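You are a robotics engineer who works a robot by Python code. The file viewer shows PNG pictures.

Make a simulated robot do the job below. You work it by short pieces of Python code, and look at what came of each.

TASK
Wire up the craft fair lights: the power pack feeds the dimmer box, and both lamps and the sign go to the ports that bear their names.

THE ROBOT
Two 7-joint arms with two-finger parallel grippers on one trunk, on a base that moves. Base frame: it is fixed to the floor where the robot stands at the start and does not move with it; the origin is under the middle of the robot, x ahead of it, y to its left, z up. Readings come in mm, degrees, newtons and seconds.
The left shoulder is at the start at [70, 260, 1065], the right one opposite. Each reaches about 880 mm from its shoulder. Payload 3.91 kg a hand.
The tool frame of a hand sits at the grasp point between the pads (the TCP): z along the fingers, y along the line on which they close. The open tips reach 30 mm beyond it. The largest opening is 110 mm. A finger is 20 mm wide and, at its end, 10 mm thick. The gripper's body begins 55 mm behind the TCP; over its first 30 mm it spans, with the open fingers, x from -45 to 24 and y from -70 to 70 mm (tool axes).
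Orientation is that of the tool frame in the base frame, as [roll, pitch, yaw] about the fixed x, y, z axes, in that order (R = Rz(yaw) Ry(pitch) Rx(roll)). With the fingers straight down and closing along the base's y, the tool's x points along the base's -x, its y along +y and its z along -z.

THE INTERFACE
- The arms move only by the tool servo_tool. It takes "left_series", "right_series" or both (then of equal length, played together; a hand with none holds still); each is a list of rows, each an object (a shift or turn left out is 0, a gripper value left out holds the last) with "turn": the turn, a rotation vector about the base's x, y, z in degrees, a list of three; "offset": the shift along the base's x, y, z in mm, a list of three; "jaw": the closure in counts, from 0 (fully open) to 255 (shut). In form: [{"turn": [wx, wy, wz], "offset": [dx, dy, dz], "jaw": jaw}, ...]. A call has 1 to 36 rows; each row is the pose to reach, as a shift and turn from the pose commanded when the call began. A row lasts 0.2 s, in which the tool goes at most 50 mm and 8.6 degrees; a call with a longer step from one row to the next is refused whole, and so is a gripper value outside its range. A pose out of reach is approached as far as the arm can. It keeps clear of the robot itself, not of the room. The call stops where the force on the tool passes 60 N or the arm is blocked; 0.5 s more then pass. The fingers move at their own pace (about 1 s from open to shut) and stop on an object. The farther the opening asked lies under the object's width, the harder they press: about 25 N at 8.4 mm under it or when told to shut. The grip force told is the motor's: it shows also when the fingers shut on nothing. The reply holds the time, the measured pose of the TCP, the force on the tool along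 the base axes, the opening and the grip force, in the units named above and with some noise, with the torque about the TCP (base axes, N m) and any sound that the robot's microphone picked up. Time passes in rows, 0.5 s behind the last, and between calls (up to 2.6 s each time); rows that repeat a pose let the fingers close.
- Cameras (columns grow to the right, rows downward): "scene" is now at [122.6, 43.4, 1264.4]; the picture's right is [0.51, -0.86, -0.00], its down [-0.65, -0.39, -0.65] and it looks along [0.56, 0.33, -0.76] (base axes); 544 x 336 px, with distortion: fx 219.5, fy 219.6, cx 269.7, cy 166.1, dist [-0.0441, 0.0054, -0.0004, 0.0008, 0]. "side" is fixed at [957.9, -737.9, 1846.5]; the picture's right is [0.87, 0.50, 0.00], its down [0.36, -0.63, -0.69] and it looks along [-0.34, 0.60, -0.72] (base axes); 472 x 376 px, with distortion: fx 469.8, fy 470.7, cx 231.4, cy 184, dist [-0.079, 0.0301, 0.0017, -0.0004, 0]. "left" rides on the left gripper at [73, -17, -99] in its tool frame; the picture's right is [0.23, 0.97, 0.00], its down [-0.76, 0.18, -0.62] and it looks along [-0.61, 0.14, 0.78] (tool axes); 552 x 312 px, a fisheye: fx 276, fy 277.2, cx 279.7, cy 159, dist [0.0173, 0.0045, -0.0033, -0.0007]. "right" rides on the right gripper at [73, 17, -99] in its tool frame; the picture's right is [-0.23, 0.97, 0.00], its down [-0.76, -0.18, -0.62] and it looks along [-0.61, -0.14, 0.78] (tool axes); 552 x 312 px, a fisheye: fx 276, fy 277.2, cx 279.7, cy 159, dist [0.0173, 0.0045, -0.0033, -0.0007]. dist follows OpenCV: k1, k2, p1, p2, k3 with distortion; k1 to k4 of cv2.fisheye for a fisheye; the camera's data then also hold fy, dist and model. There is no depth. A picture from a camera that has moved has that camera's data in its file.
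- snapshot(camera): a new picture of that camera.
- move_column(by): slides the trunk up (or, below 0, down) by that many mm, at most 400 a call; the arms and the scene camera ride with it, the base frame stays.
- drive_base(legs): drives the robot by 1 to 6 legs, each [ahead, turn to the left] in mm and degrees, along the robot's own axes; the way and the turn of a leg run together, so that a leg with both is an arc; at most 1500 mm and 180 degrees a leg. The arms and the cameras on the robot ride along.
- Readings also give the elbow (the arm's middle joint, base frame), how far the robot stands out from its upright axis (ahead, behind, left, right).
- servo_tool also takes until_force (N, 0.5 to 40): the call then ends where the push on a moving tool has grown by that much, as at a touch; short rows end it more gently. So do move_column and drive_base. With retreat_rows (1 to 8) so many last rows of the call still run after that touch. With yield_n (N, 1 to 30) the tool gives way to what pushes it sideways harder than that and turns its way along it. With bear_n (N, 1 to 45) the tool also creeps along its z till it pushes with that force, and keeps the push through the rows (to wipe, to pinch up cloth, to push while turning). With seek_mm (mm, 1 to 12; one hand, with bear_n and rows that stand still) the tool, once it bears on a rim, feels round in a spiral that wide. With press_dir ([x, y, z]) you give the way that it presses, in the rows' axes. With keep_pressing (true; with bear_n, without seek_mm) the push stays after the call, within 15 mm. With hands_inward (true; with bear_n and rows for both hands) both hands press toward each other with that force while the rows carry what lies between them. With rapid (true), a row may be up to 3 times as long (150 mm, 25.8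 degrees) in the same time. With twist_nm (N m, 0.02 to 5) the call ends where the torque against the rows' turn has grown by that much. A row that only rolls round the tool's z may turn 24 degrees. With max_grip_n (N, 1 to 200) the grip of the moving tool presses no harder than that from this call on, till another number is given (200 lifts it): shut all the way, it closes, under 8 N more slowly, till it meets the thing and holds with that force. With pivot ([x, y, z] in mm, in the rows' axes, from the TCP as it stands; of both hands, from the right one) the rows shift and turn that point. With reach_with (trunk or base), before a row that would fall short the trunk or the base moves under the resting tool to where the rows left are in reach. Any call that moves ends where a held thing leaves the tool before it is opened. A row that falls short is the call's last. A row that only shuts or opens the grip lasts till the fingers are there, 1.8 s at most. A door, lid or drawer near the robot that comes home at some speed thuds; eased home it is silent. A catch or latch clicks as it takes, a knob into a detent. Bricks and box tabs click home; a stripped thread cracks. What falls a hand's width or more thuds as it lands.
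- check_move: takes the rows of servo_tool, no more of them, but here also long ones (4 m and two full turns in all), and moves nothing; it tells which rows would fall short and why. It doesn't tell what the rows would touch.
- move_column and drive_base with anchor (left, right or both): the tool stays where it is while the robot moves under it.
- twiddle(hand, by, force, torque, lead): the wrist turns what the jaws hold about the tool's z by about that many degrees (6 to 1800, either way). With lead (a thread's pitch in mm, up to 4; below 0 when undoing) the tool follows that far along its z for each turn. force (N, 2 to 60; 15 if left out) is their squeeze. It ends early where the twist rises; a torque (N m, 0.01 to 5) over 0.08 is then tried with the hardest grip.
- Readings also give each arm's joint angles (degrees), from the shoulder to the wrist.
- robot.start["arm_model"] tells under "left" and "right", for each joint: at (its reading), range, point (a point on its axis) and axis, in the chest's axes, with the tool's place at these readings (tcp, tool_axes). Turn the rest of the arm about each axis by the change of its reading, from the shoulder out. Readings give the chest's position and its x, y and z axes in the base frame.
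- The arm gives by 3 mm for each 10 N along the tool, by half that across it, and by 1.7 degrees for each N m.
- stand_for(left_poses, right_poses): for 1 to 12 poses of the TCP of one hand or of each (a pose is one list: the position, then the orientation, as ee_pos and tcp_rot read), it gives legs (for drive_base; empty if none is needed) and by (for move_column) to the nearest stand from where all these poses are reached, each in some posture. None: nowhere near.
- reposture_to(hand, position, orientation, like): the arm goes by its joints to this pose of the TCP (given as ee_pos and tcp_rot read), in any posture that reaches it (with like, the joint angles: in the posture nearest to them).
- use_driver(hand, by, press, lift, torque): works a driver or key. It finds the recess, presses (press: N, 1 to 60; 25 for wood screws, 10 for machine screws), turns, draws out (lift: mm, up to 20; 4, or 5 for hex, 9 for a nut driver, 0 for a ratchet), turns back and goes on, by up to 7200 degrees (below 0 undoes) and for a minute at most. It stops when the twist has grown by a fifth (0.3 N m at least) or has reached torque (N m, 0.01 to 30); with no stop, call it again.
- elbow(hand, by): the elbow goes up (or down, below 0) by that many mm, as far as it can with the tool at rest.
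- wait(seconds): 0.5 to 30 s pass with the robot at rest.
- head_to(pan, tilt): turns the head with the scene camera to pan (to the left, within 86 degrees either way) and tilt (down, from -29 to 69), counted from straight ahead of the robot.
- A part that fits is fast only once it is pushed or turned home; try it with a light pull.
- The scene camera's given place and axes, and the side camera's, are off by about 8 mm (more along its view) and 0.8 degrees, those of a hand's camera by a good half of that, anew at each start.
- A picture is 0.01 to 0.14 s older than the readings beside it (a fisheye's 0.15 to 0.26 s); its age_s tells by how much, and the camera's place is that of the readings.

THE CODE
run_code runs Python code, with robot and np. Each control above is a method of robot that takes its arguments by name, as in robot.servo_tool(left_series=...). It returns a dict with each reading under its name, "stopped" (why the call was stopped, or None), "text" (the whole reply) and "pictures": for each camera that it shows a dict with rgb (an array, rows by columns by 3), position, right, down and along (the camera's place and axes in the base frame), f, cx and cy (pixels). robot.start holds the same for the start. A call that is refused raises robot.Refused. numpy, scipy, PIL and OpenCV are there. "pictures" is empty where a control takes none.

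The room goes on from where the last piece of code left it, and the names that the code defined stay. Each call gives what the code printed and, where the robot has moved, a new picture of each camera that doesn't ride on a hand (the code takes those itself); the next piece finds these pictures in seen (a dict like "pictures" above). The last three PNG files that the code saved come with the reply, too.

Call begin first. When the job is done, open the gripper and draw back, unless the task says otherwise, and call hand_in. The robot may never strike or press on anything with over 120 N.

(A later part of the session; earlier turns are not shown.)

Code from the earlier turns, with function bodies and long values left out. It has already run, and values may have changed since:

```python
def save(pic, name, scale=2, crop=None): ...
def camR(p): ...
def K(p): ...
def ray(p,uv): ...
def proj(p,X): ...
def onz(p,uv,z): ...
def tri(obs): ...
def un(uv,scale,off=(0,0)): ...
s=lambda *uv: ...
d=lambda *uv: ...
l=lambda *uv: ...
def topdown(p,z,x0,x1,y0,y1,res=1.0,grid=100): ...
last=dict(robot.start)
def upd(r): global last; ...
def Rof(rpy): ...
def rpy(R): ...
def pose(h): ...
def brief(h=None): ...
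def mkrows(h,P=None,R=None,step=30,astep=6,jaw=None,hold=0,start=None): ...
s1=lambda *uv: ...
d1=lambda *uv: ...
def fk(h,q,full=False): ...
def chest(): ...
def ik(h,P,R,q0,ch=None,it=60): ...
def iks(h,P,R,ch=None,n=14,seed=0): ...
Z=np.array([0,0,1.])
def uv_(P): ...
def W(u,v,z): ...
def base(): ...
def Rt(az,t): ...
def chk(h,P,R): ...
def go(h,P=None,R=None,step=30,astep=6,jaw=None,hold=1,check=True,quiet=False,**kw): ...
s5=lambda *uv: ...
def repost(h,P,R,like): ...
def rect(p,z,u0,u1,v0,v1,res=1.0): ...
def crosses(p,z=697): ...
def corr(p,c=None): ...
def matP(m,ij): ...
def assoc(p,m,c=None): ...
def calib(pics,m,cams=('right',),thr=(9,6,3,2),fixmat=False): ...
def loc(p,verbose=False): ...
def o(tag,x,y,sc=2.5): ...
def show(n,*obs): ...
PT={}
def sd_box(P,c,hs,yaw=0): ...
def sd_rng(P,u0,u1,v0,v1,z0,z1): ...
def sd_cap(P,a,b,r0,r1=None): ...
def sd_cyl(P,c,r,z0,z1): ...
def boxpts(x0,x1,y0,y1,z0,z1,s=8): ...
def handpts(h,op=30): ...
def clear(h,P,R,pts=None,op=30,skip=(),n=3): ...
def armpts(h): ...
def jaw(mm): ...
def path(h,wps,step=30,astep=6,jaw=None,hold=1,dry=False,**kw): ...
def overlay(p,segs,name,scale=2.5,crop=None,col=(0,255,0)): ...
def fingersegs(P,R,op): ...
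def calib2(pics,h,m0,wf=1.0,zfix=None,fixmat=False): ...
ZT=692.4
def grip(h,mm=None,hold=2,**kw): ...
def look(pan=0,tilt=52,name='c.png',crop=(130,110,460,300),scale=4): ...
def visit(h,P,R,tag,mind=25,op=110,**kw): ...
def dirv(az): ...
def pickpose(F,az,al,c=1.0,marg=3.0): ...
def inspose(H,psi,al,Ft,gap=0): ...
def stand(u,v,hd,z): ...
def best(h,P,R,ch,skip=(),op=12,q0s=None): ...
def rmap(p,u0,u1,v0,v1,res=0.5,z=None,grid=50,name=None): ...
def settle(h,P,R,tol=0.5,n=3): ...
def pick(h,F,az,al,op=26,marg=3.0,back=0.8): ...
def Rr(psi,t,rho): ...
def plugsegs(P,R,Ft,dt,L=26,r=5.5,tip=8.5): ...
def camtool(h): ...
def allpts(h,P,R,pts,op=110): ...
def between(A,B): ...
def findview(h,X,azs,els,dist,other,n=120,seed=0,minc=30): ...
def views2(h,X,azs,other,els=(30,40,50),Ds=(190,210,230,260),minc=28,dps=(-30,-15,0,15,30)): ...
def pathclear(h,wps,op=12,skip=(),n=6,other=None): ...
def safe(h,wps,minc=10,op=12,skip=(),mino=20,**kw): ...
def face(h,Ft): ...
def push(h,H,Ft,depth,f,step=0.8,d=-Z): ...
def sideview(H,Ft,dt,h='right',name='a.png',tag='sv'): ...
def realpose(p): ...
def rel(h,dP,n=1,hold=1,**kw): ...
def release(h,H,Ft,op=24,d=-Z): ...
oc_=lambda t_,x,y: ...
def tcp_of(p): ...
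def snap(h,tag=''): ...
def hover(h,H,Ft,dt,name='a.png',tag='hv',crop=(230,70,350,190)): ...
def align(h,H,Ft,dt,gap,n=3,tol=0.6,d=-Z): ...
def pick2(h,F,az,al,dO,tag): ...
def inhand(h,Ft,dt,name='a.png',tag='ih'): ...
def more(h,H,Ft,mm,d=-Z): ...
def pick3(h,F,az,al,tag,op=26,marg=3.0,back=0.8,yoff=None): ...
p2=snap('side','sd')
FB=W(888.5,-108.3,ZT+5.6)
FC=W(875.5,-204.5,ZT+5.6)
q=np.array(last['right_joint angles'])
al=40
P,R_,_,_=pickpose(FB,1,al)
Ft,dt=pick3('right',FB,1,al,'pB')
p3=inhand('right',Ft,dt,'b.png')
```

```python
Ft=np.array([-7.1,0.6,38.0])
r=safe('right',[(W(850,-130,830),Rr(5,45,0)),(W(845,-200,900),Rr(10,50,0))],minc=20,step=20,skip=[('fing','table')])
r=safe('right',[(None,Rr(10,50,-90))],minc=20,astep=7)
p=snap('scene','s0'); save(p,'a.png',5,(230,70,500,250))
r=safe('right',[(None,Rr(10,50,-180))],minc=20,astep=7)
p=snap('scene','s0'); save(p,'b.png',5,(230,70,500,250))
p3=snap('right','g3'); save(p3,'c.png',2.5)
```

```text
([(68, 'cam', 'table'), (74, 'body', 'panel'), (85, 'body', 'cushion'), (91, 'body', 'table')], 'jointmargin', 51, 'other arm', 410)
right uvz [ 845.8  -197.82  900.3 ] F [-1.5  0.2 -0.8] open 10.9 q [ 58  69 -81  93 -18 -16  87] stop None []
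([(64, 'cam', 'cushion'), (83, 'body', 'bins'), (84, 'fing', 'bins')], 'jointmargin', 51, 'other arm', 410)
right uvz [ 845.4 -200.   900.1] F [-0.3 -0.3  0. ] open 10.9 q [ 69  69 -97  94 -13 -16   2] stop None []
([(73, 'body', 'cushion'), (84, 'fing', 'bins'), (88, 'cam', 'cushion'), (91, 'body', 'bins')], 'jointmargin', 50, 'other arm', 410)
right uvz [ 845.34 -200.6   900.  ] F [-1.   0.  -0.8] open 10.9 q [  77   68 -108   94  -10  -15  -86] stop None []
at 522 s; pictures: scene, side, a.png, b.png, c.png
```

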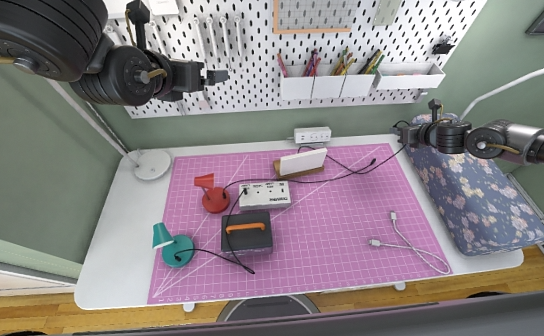

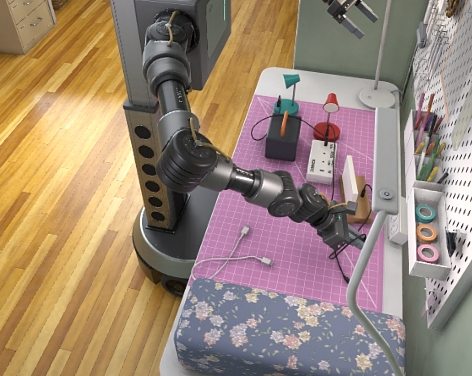

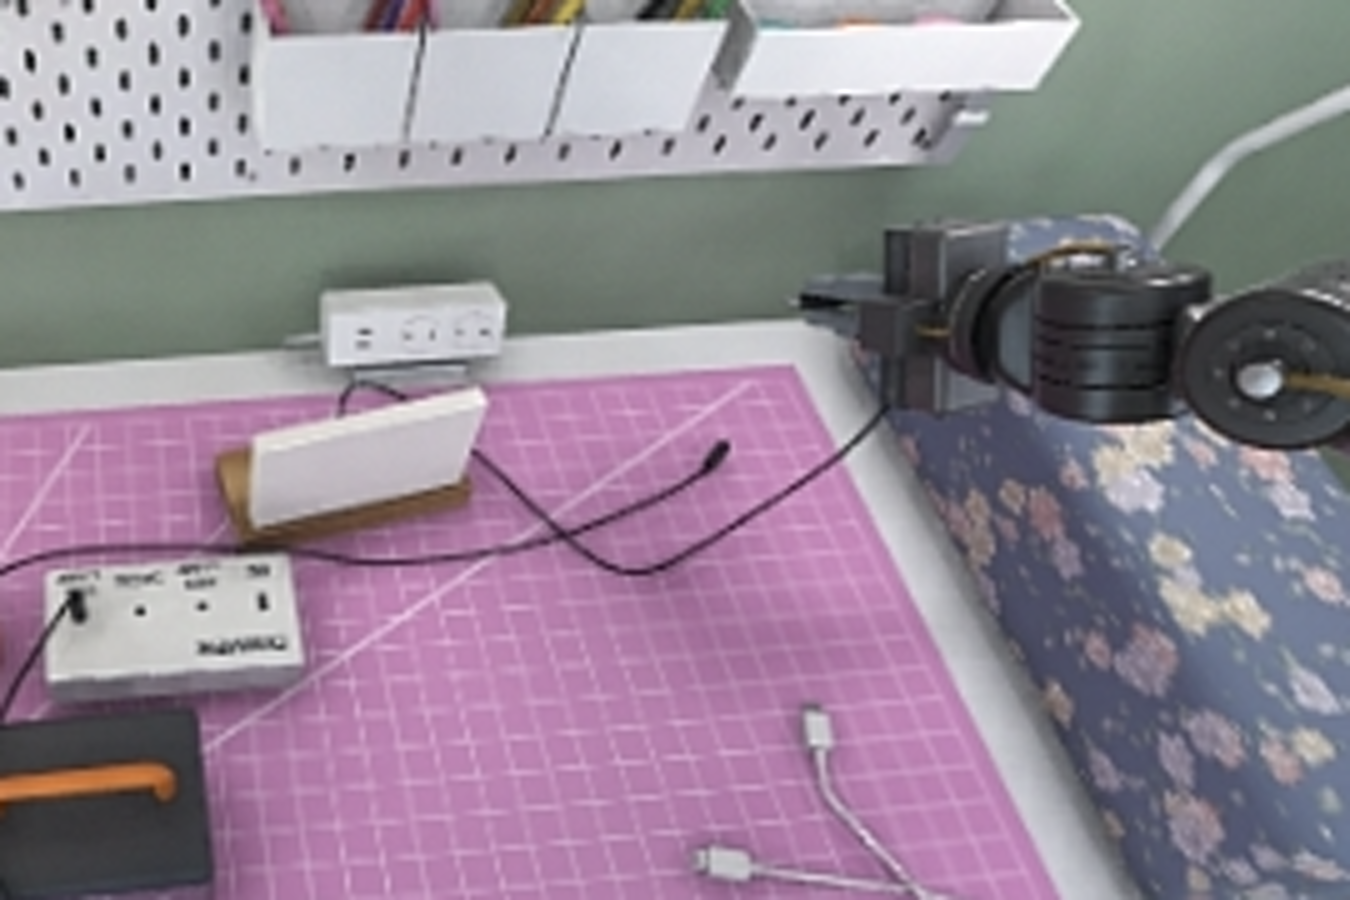

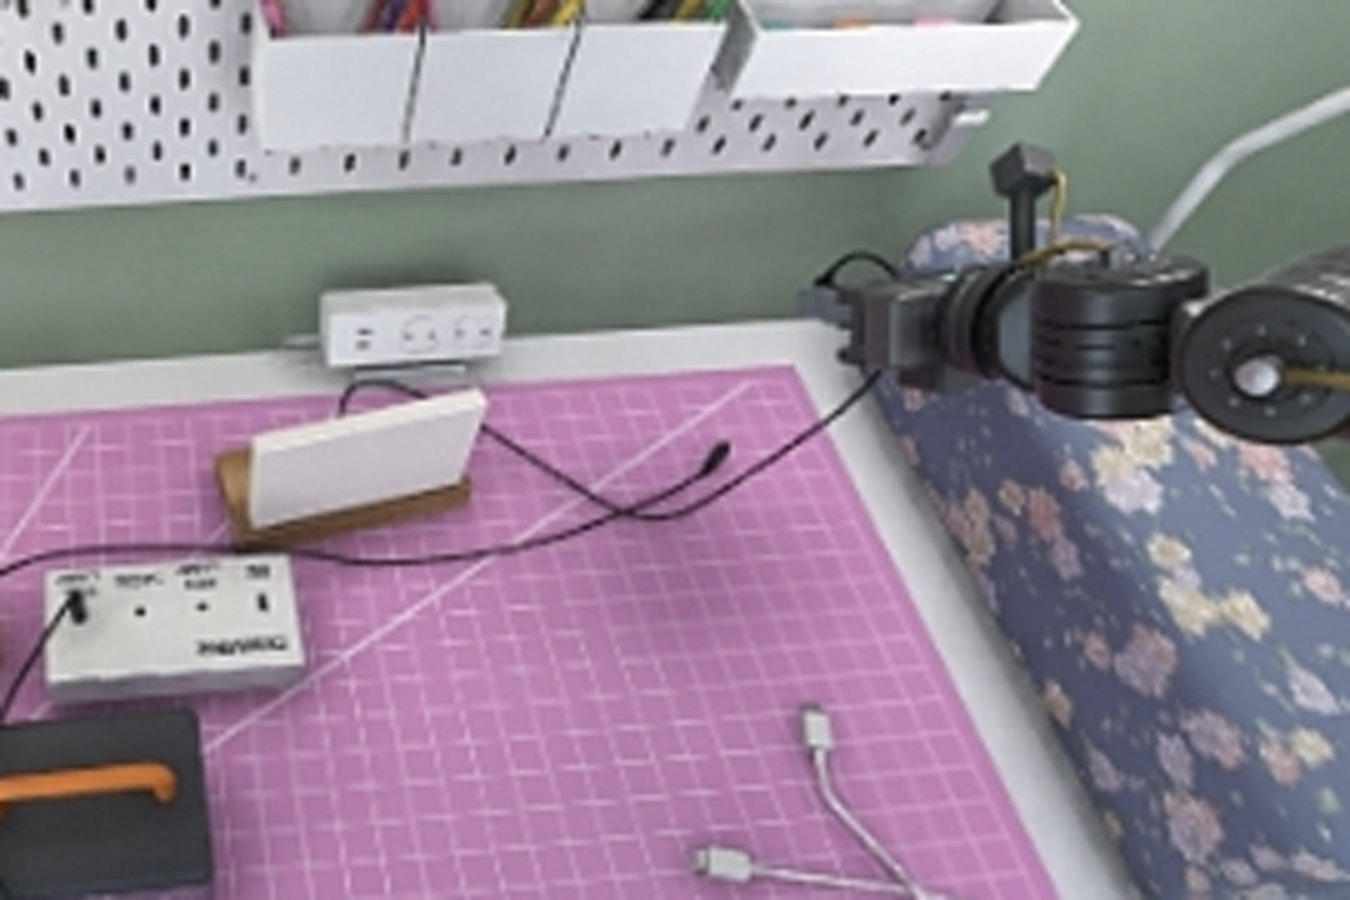

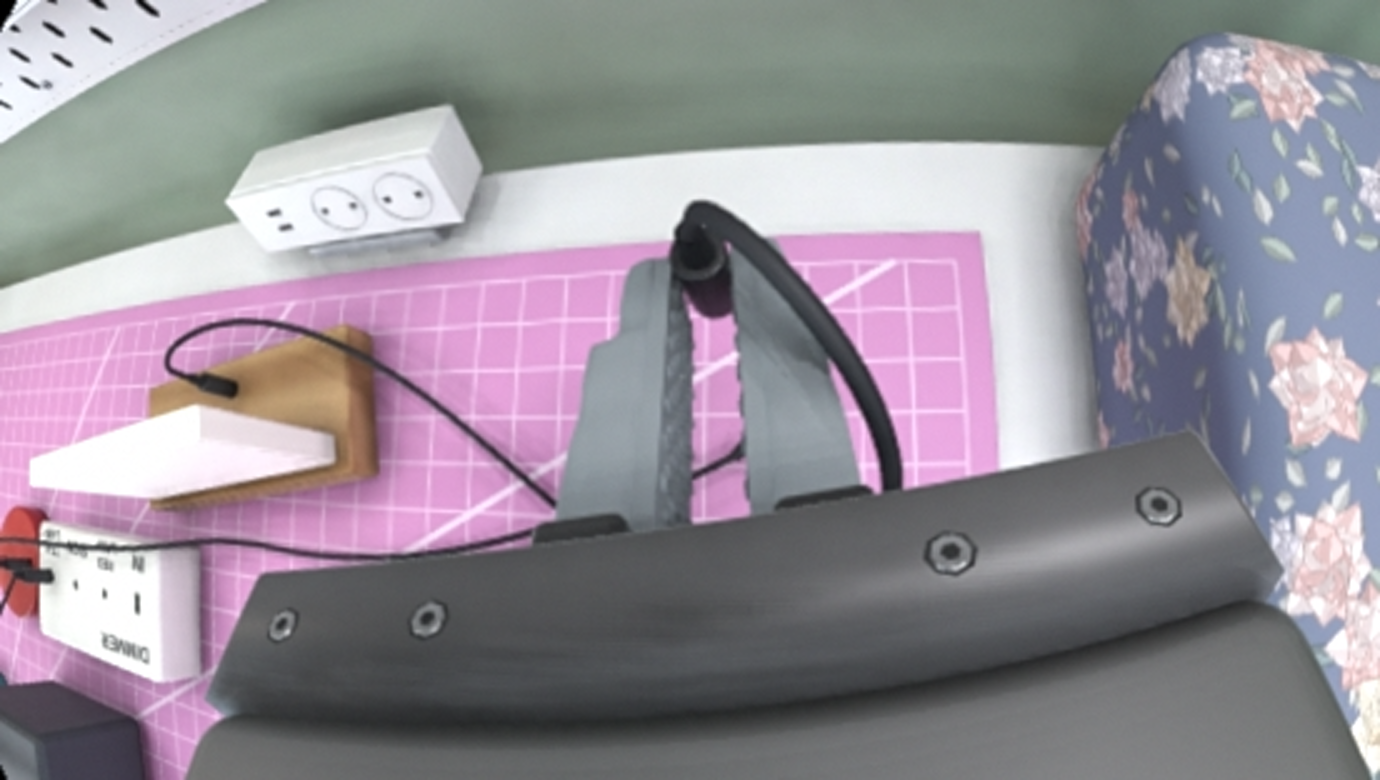

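```python
wps=[(W(875,-150,895),Rr(35,50,-180)),(W(880,0,895),Rr(55,50,-180)),(W(878,140,895),Rr(65,50,-180))]
print(pathclear('right',wps+[(W(878,330,895),Rr(75,50,-180))]))
r=safe('right',wps,minc=20,step=15,astep=5)
p=snap('scene','s0'); save(p,'b.png',5,(200,70,470,250))
p2=snap('side','sd'); save(p2,'a.png',6,(260,130,440,300))
p3=snap('right','g3'); save(p3,'c.png',2.5)
```

```text
([(8, 'body', 'bins'), (27, 'cam', 'bins'), (44, 'wrist', 'bins'), (47, 'j5', 'bins')], 'jointmargin', 35, 'other arm', 142)
([(12, 'body', 'bins'), (29, 'cam', 'bins'), (54, 'fing', 'panel'), (56, 'wrist', 'bins')], 'jointmargin', 49, 'other arm', 249)
Traceback (most recent call last):
  File "code115", line 3, in <module>
    r=safe('right',wps,minc=20,step=15,astep=5)
  File "code46", line 19, in safe
    if c[0][0][0]<minc or c[4]<mino: raise Exception('too near')
                                     ^^^^^^^^^^^^^^^^^^^^^^^^^^^
Exception: too near
at 522 s; pictures: none, as the robot has not moved
```

```python
wps=[(W(872,-150,885),Rr(30,50,-180)),(W(872,0,878),Rr(45,50,-180)),(W(870,140,878),Rr(55,50,-180))]
print(pathclear('right',wps+[(W(865,330,875),Rr(65,50,-180))]))
r=safe('right',wps,minc=20,step=15,astep=5)
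p=snap('scene','s0'); save(p,'b.png',5,(200,70,470,250))
p2=snap('side','sd'); save(p2,'a.png',6,(260,130,440,300))
p3=snap('right','g3'); save(p3,'c.png',2.5)
```

```text
([(35, 'body', 'bins'), (37, 'fing', 'panel'), (43, 'cam', 'bins'), (58, 'body', 'panel')], 'jointmargin', 37, 'other arm', 149)
([(36, 'body', 'bins'), (37, 'fing', 'panel'), (44, 'cam', 'bins'), (76, 'body', 'cushion')], 'jointmargin', 49, 'other arm', 252)
right uvz [869.03 140.05 879.4 ] F [-0.4 -0.4  0.1] open 10.9 q [  78   36 -111   87  -12   -2  -99] stop None []
at 528 s; pictures: scene, side, b.png, a.png, c.png
```

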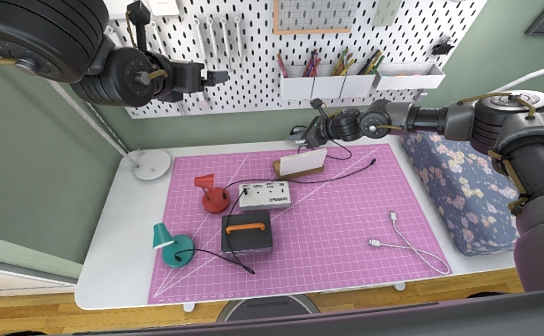

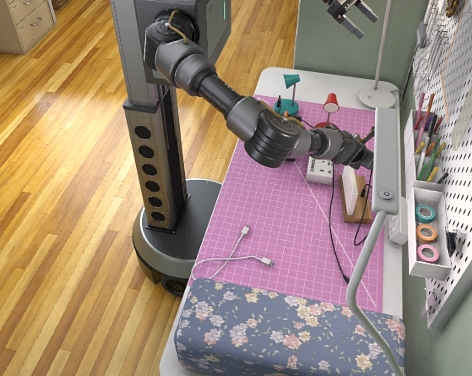

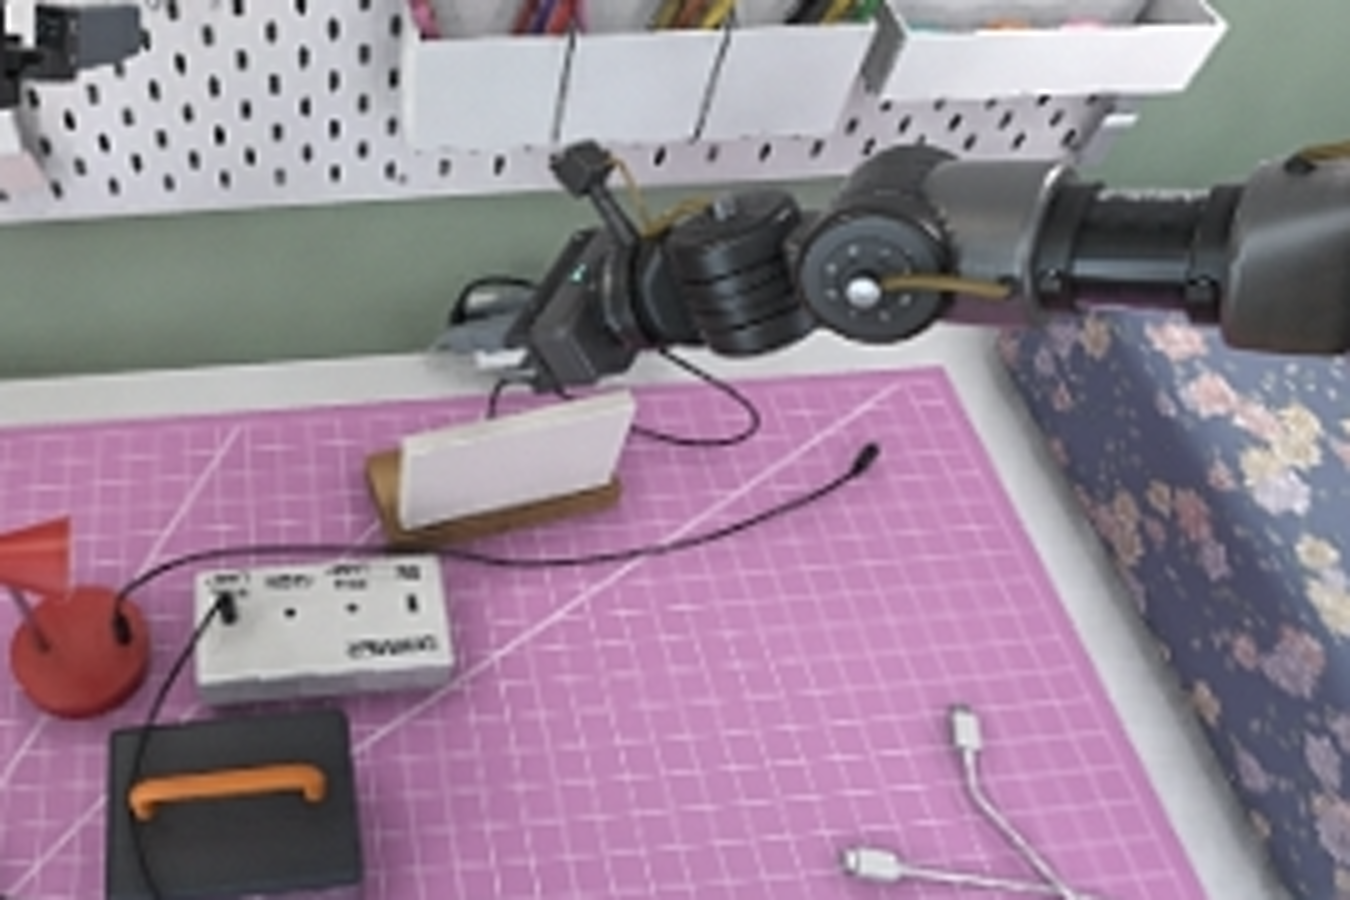

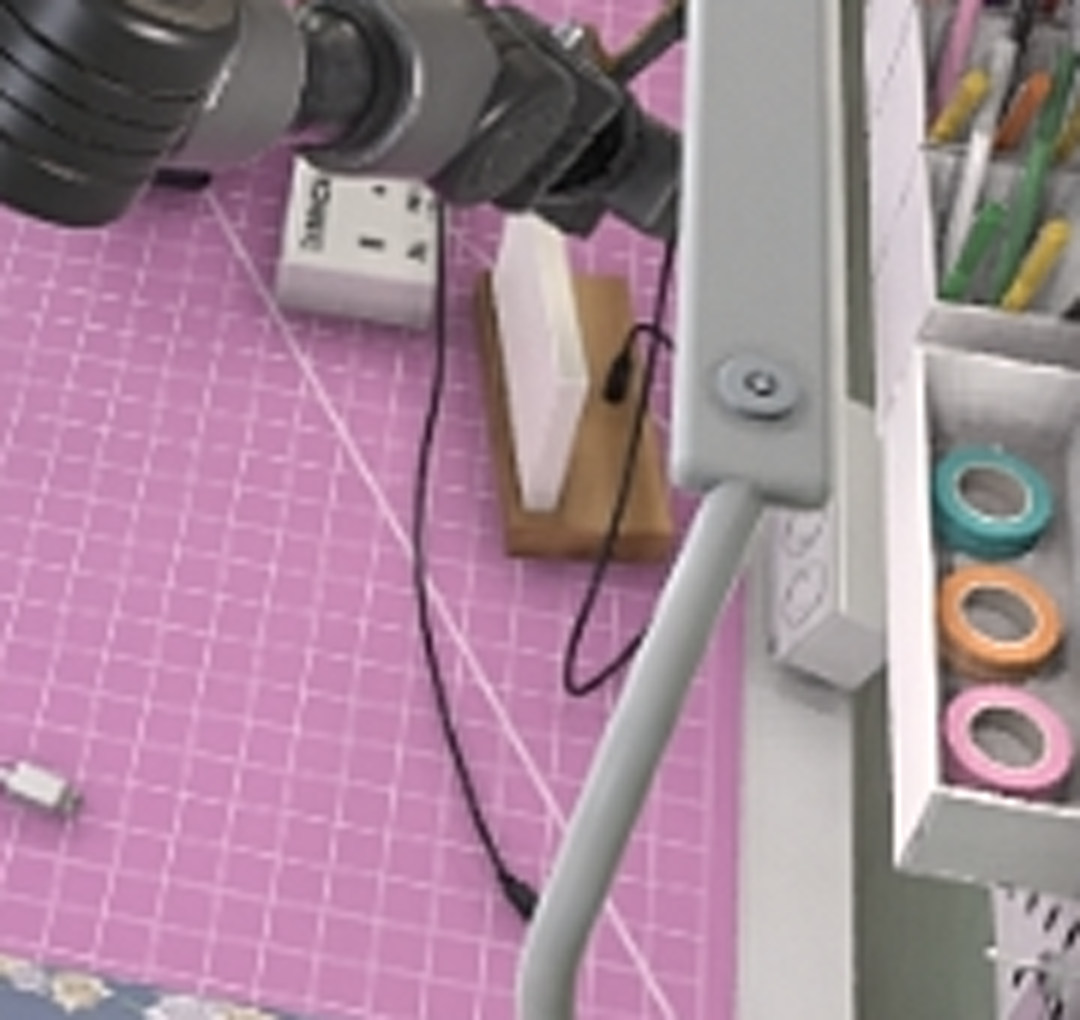

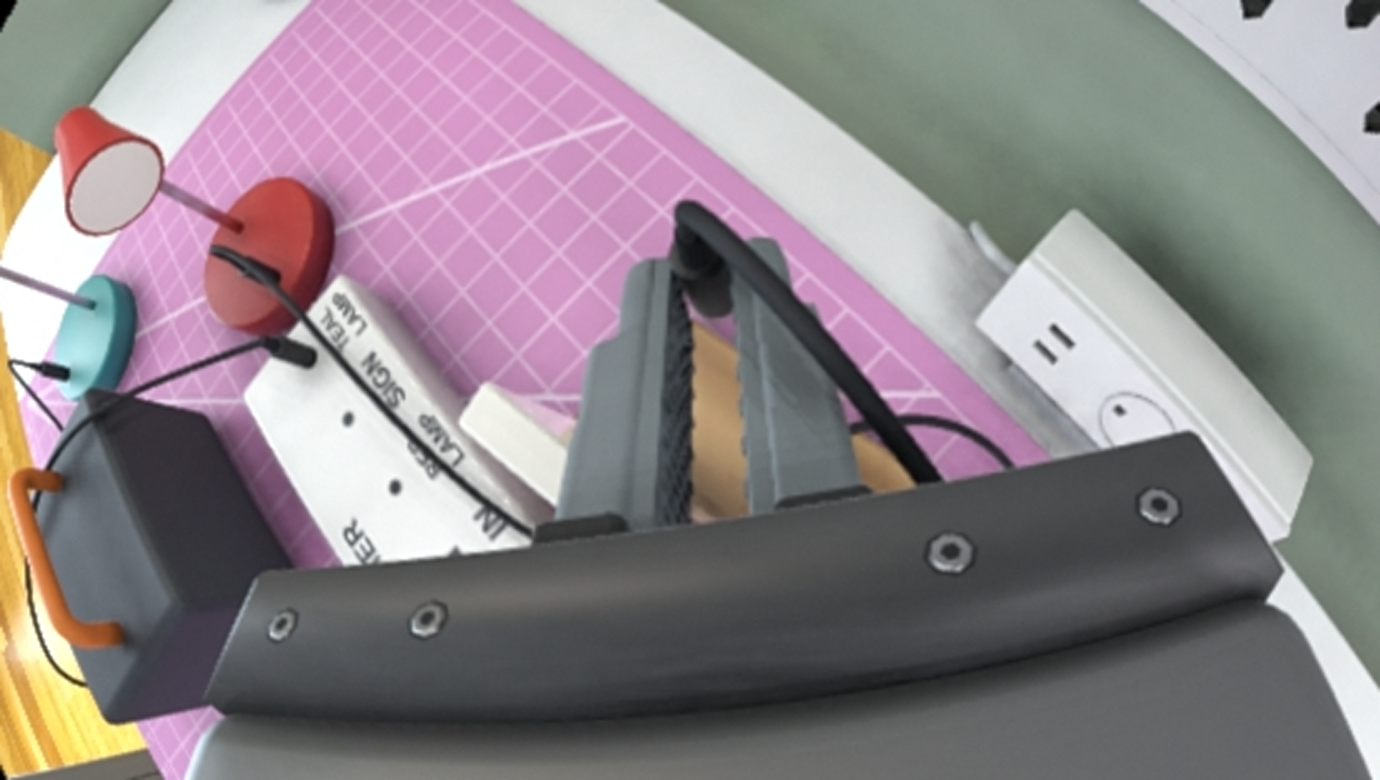

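```python
H=PT['SIGN']
wps=[(W(865,330,875),Rr(65,50,-180)),(W(860,360,820),Rr(70,50,-180))]
w2=[(W(790,310,815),Rr(72,50,-180)),inspose(H,78,al,Ft,45),inspose(H,78,al,Ft,0)]
print(pathclear('right',wps+w2,skip=[('fing','dimmer')]))
for psi in [70,75,80,85]:
    P,R_=inspose(H,psi,al,Ft,0); q_,e,m,pts=ik('right',P,R_,np.array(last['right_joint angles'])); print(psi,round(m),clear('right',P,R_,pts,op=12,skip=[('fing','dimmer')]))
r=safe('right',wps,minc=20,step=15,astep=5)
p=snap('scene','s0'); save(p,'b.png',5,(170,70,440,250))
p2=snap('side','sd'); save(p2,'a.png',6,(260,110,440,280))
p3=snap('right','g3'); save(p3,'c.png',2.5)
```

```text
([(1, 'body', 'panel'), (20, 'body', 'pack'), (31, 'body', 'dimmer'), (35, 'body', 'bins')], 'jointmargin', 30, 'other arm', 149)
70 49 [(8, 'body', 'pack'), (27, 'body', 'panel'), (31, 'body', 'dimmer')]
75 47 [(16, 'body', 'pack'), (21, 'body', 'panel'), (31, 'body', 'dimmer')]
80 46 [(15, 'body', 'panel'), (23, 'body', 'pack'), (31, 'body', 'dimmer')]
85 43 [(8, 'body', 'panel'), (30, 'body', 'pack'), (31, 'body', 'dimmer')]
([(35, 'body', 'bins'), (43, 'cam', 'bins'), (51, 'fing', 'panel'), (58, 'body', 'panel')], 'jointmargin', 30, 'other arm', 149)
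right uvz [860.79 363.28 818.5 ] F [ 0.1  0.5 -0.5] open 10.9 q [  71    5 -111   59  -12    6 -102] stop None []
at 532 s; pictures: scene, side, b.png, a.png, c.png
```

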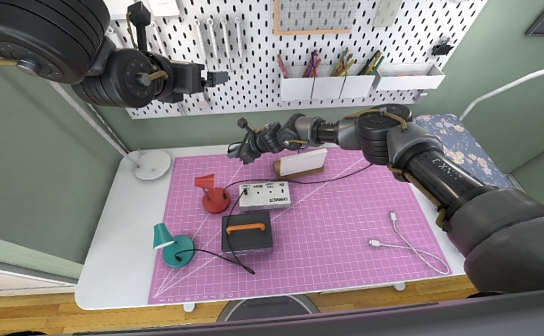

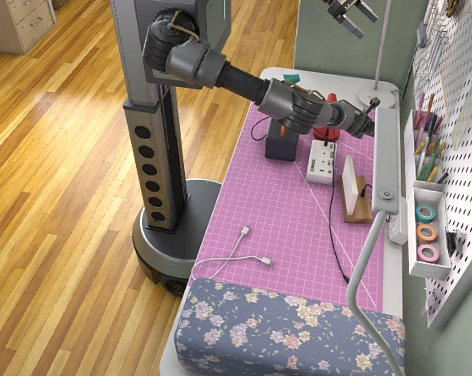

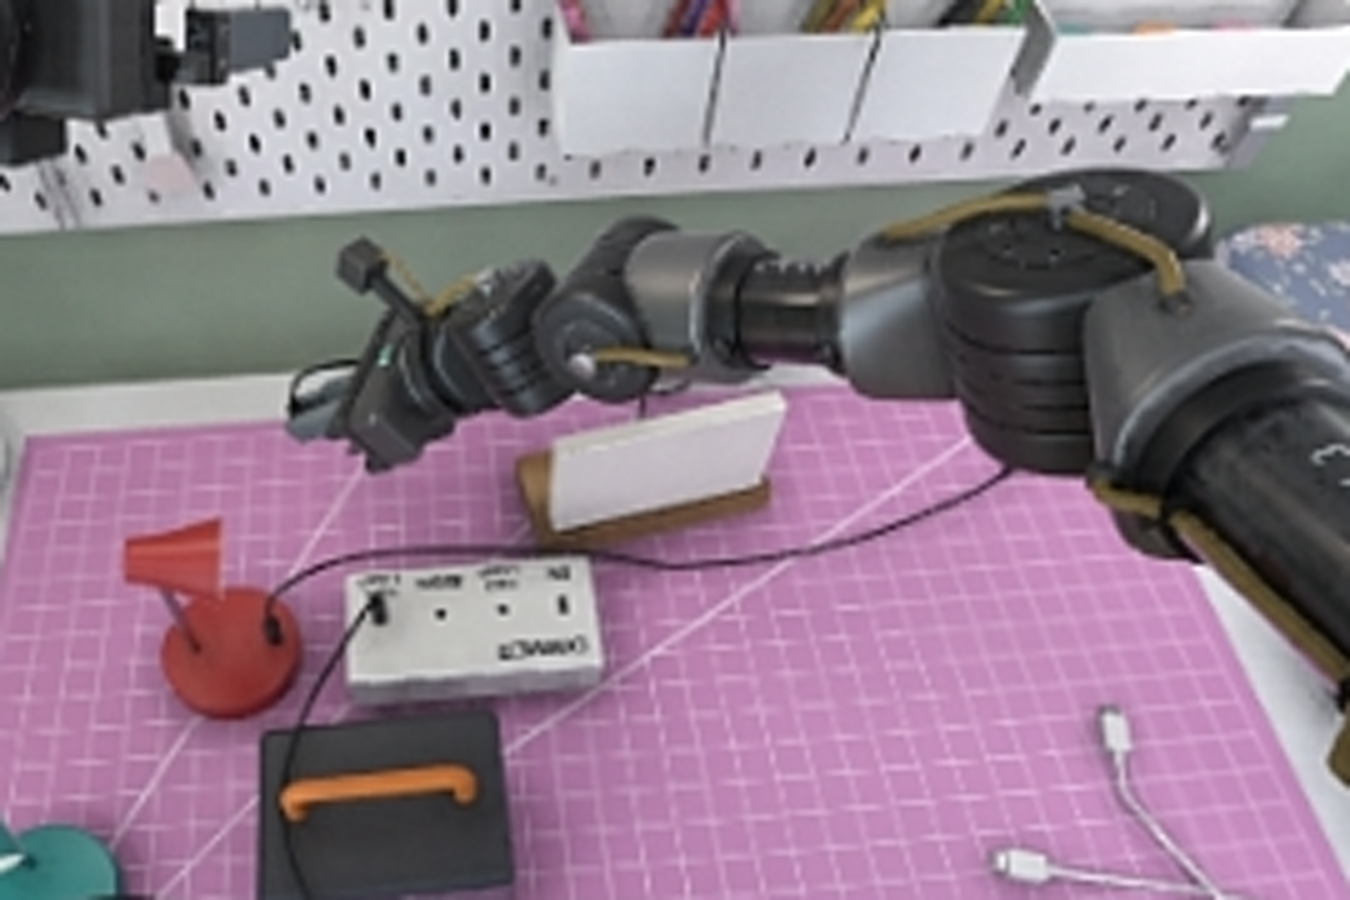

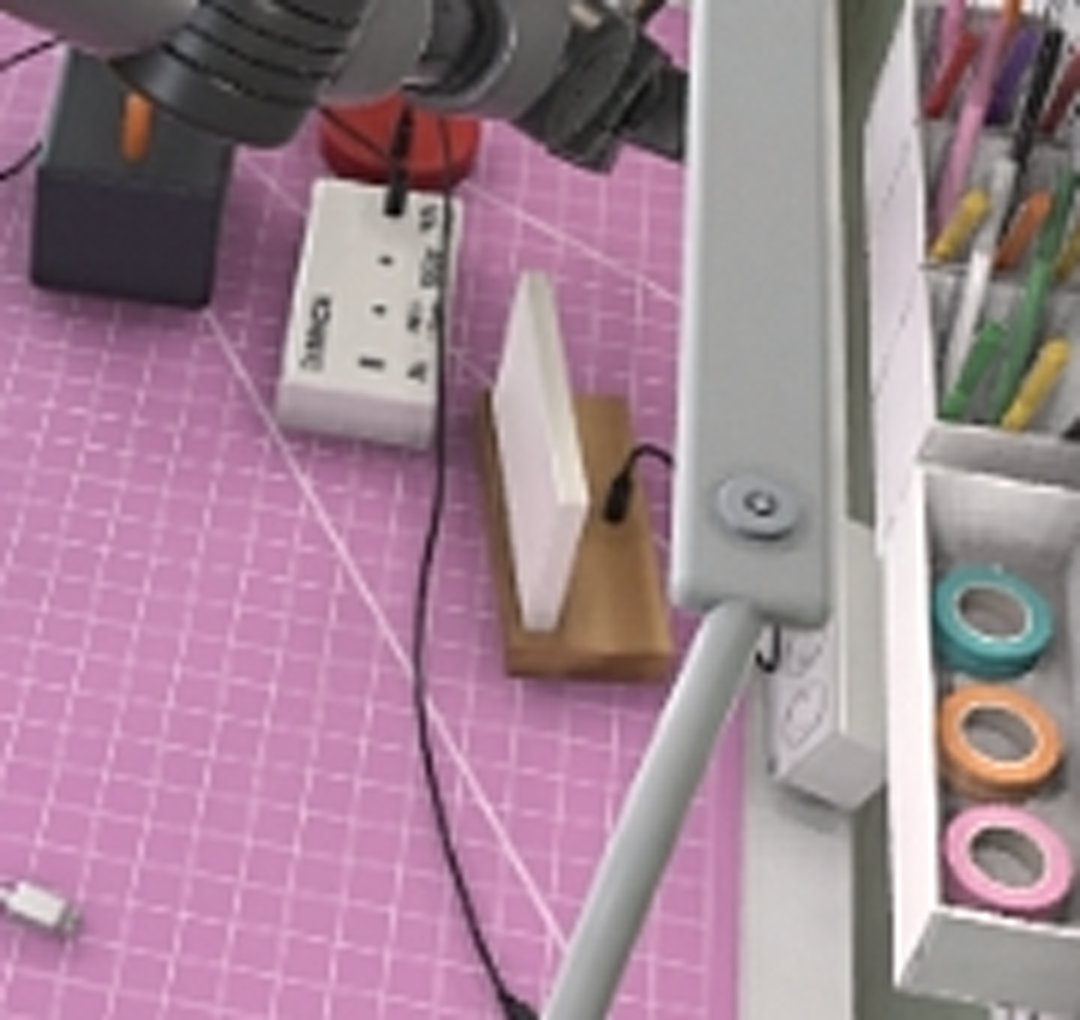

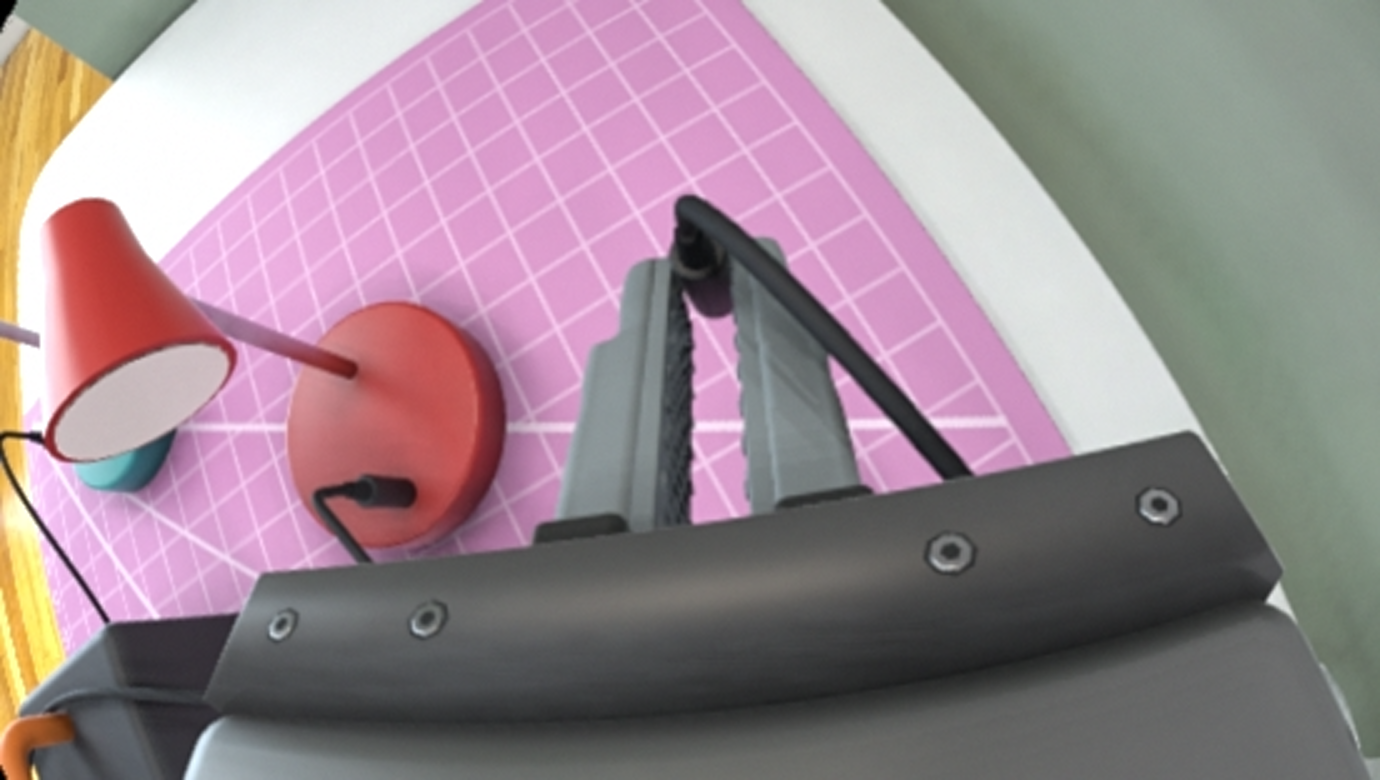

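```python
wps=[(W(800,345,840),Rr(74,50,-180)),(W(745,300,835),Rr(77,50,-180)),inspose(H,77,al,Ft,60),inspose(H,77,al,Ft,28)]
r=safe('right',wps,minc=14,step=10,astep=5,skip=[('fing','dimmer')],until_force=4)
p=snap('scene','s0'); save(p,'b.png',5,(170,90,440,270))
e,p3=hover('right',H,Ft,dt,'a.png'); save(p3,'c.png',2.5)
```

```text
([(19, 'body', 'panel'), (32, 'body', 'pack'), (58, 'fing', 'redshade'), (59, 'body', 'dimmer')], 'jointmargin', 30, 'other arm', 159)
right uvz [731.29 261.9  789.8 ] F [-0.4  0.9  0.2] open 10.9 q [  69   25 -117   92   -5   -4 -113] stop None []
n 53 face-hole real [ 0.68 -3.38 29.32] cam [-0.25 -3.41 28.46] read [-0.73 -1.96 27.44] axis [  0.2   -0.05 -57.3 ]
at 541 s; pictures: scene, side, b.png, a.png, c.png
```

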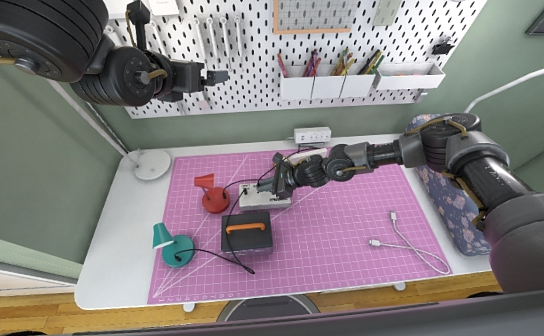

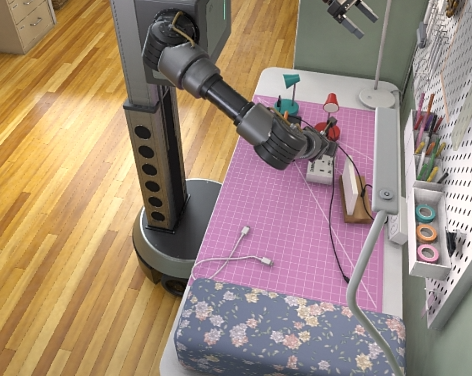

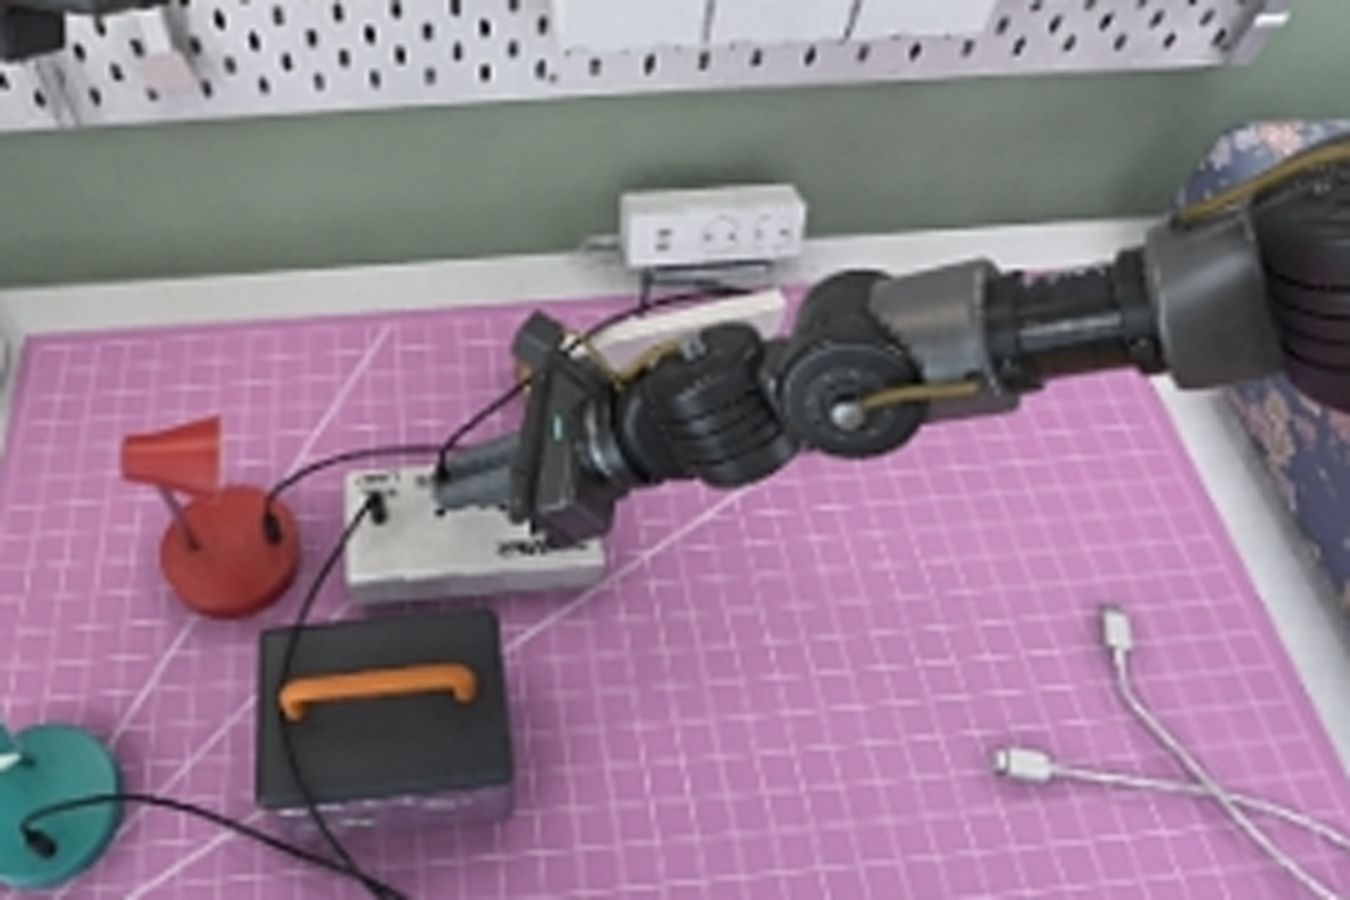

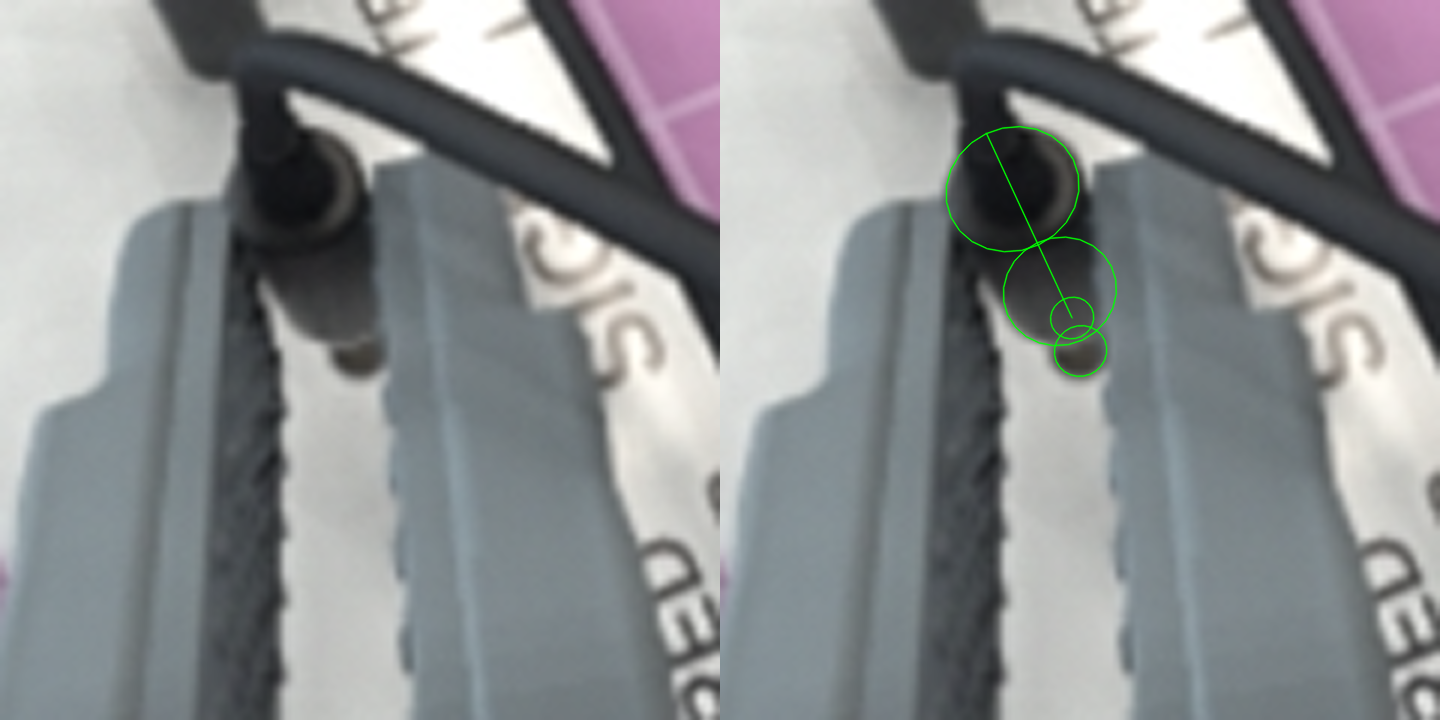

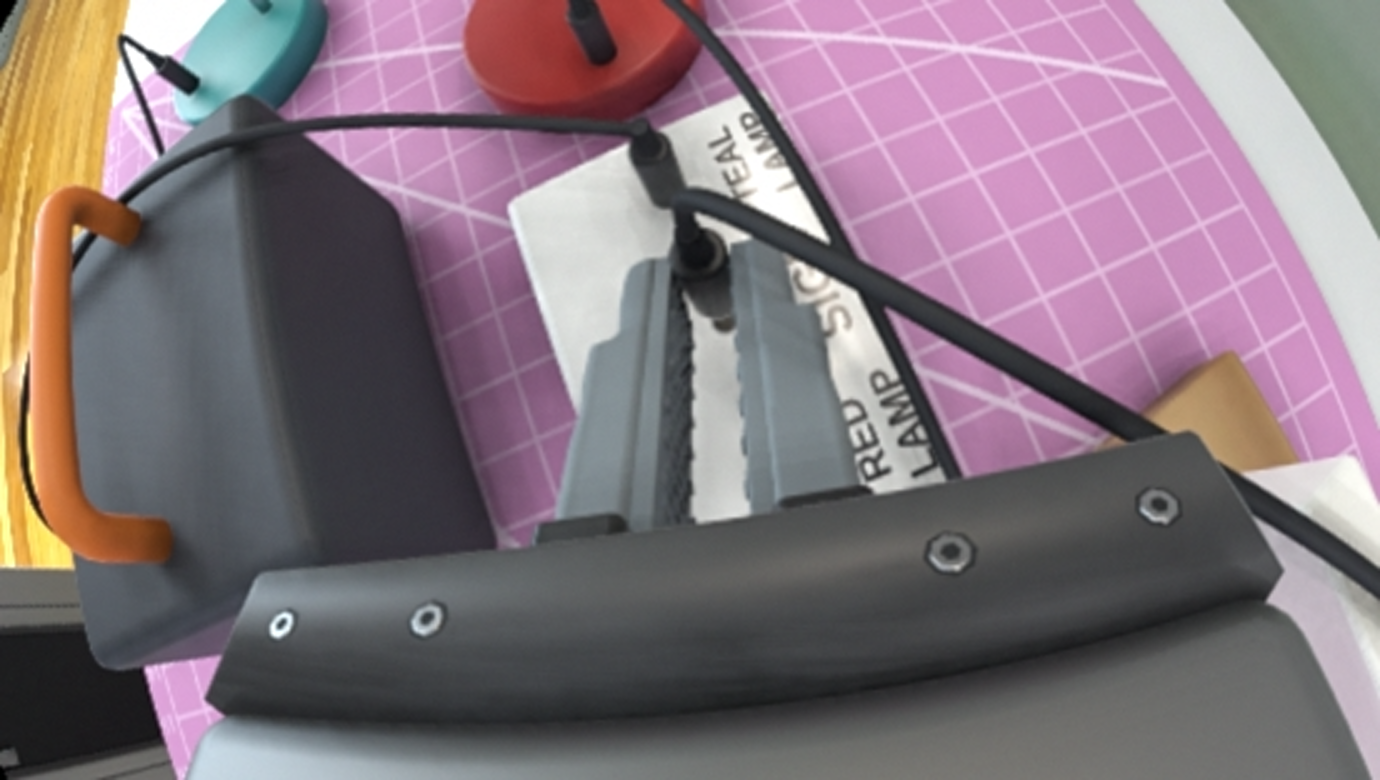

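```python
e=align('right',H,Ft,dt,12.5,n=5)
e,p3=hover('right',H,Ft,dt,'a.png')
r=push('right',H,Ft,1.0,5)
e,p3=hover('right',H,Ft,dt,'b.png')
```

```text
n 51 face-hole real [ 0.68 -3.4  29.3 ] cam [-0.25 -3.41 28.46] read [-0.73 -1.96 27.44] axis [  0.21  -0.04 -57.3 ]
n 48 face-hole real [ 0.17  0.39 11.83] cam [-0.16  0.24 11.08] read [-0.14  1.5  11.64] axis [  0.25  -0.06 -57.3 ]
n 48 face-hole real [ 0.18  0.39 11.83] cam [-0.16  0.24 11.08] read [-0.14  1.5  11.64] axis [  0.24  -0.06 -57.3 ]
gap 5.64 lat [-0.85 -1.1   0.  ] F [ 1.16  0.82 -1.6 ] T [0.0, 0.02, 0.0] open 10.9 stop stopped in row 11 (right hand): the force on the tool change
n 41 face-hole real [-0.05  0.08  6.02] cam [ 0.43 -0.26  5.83] read [-0.85 -1.1   5.64] axis [  0.17  -0.06 -57.3 ]
at 545 s; pictures: scene, side, a.png, b.png
```

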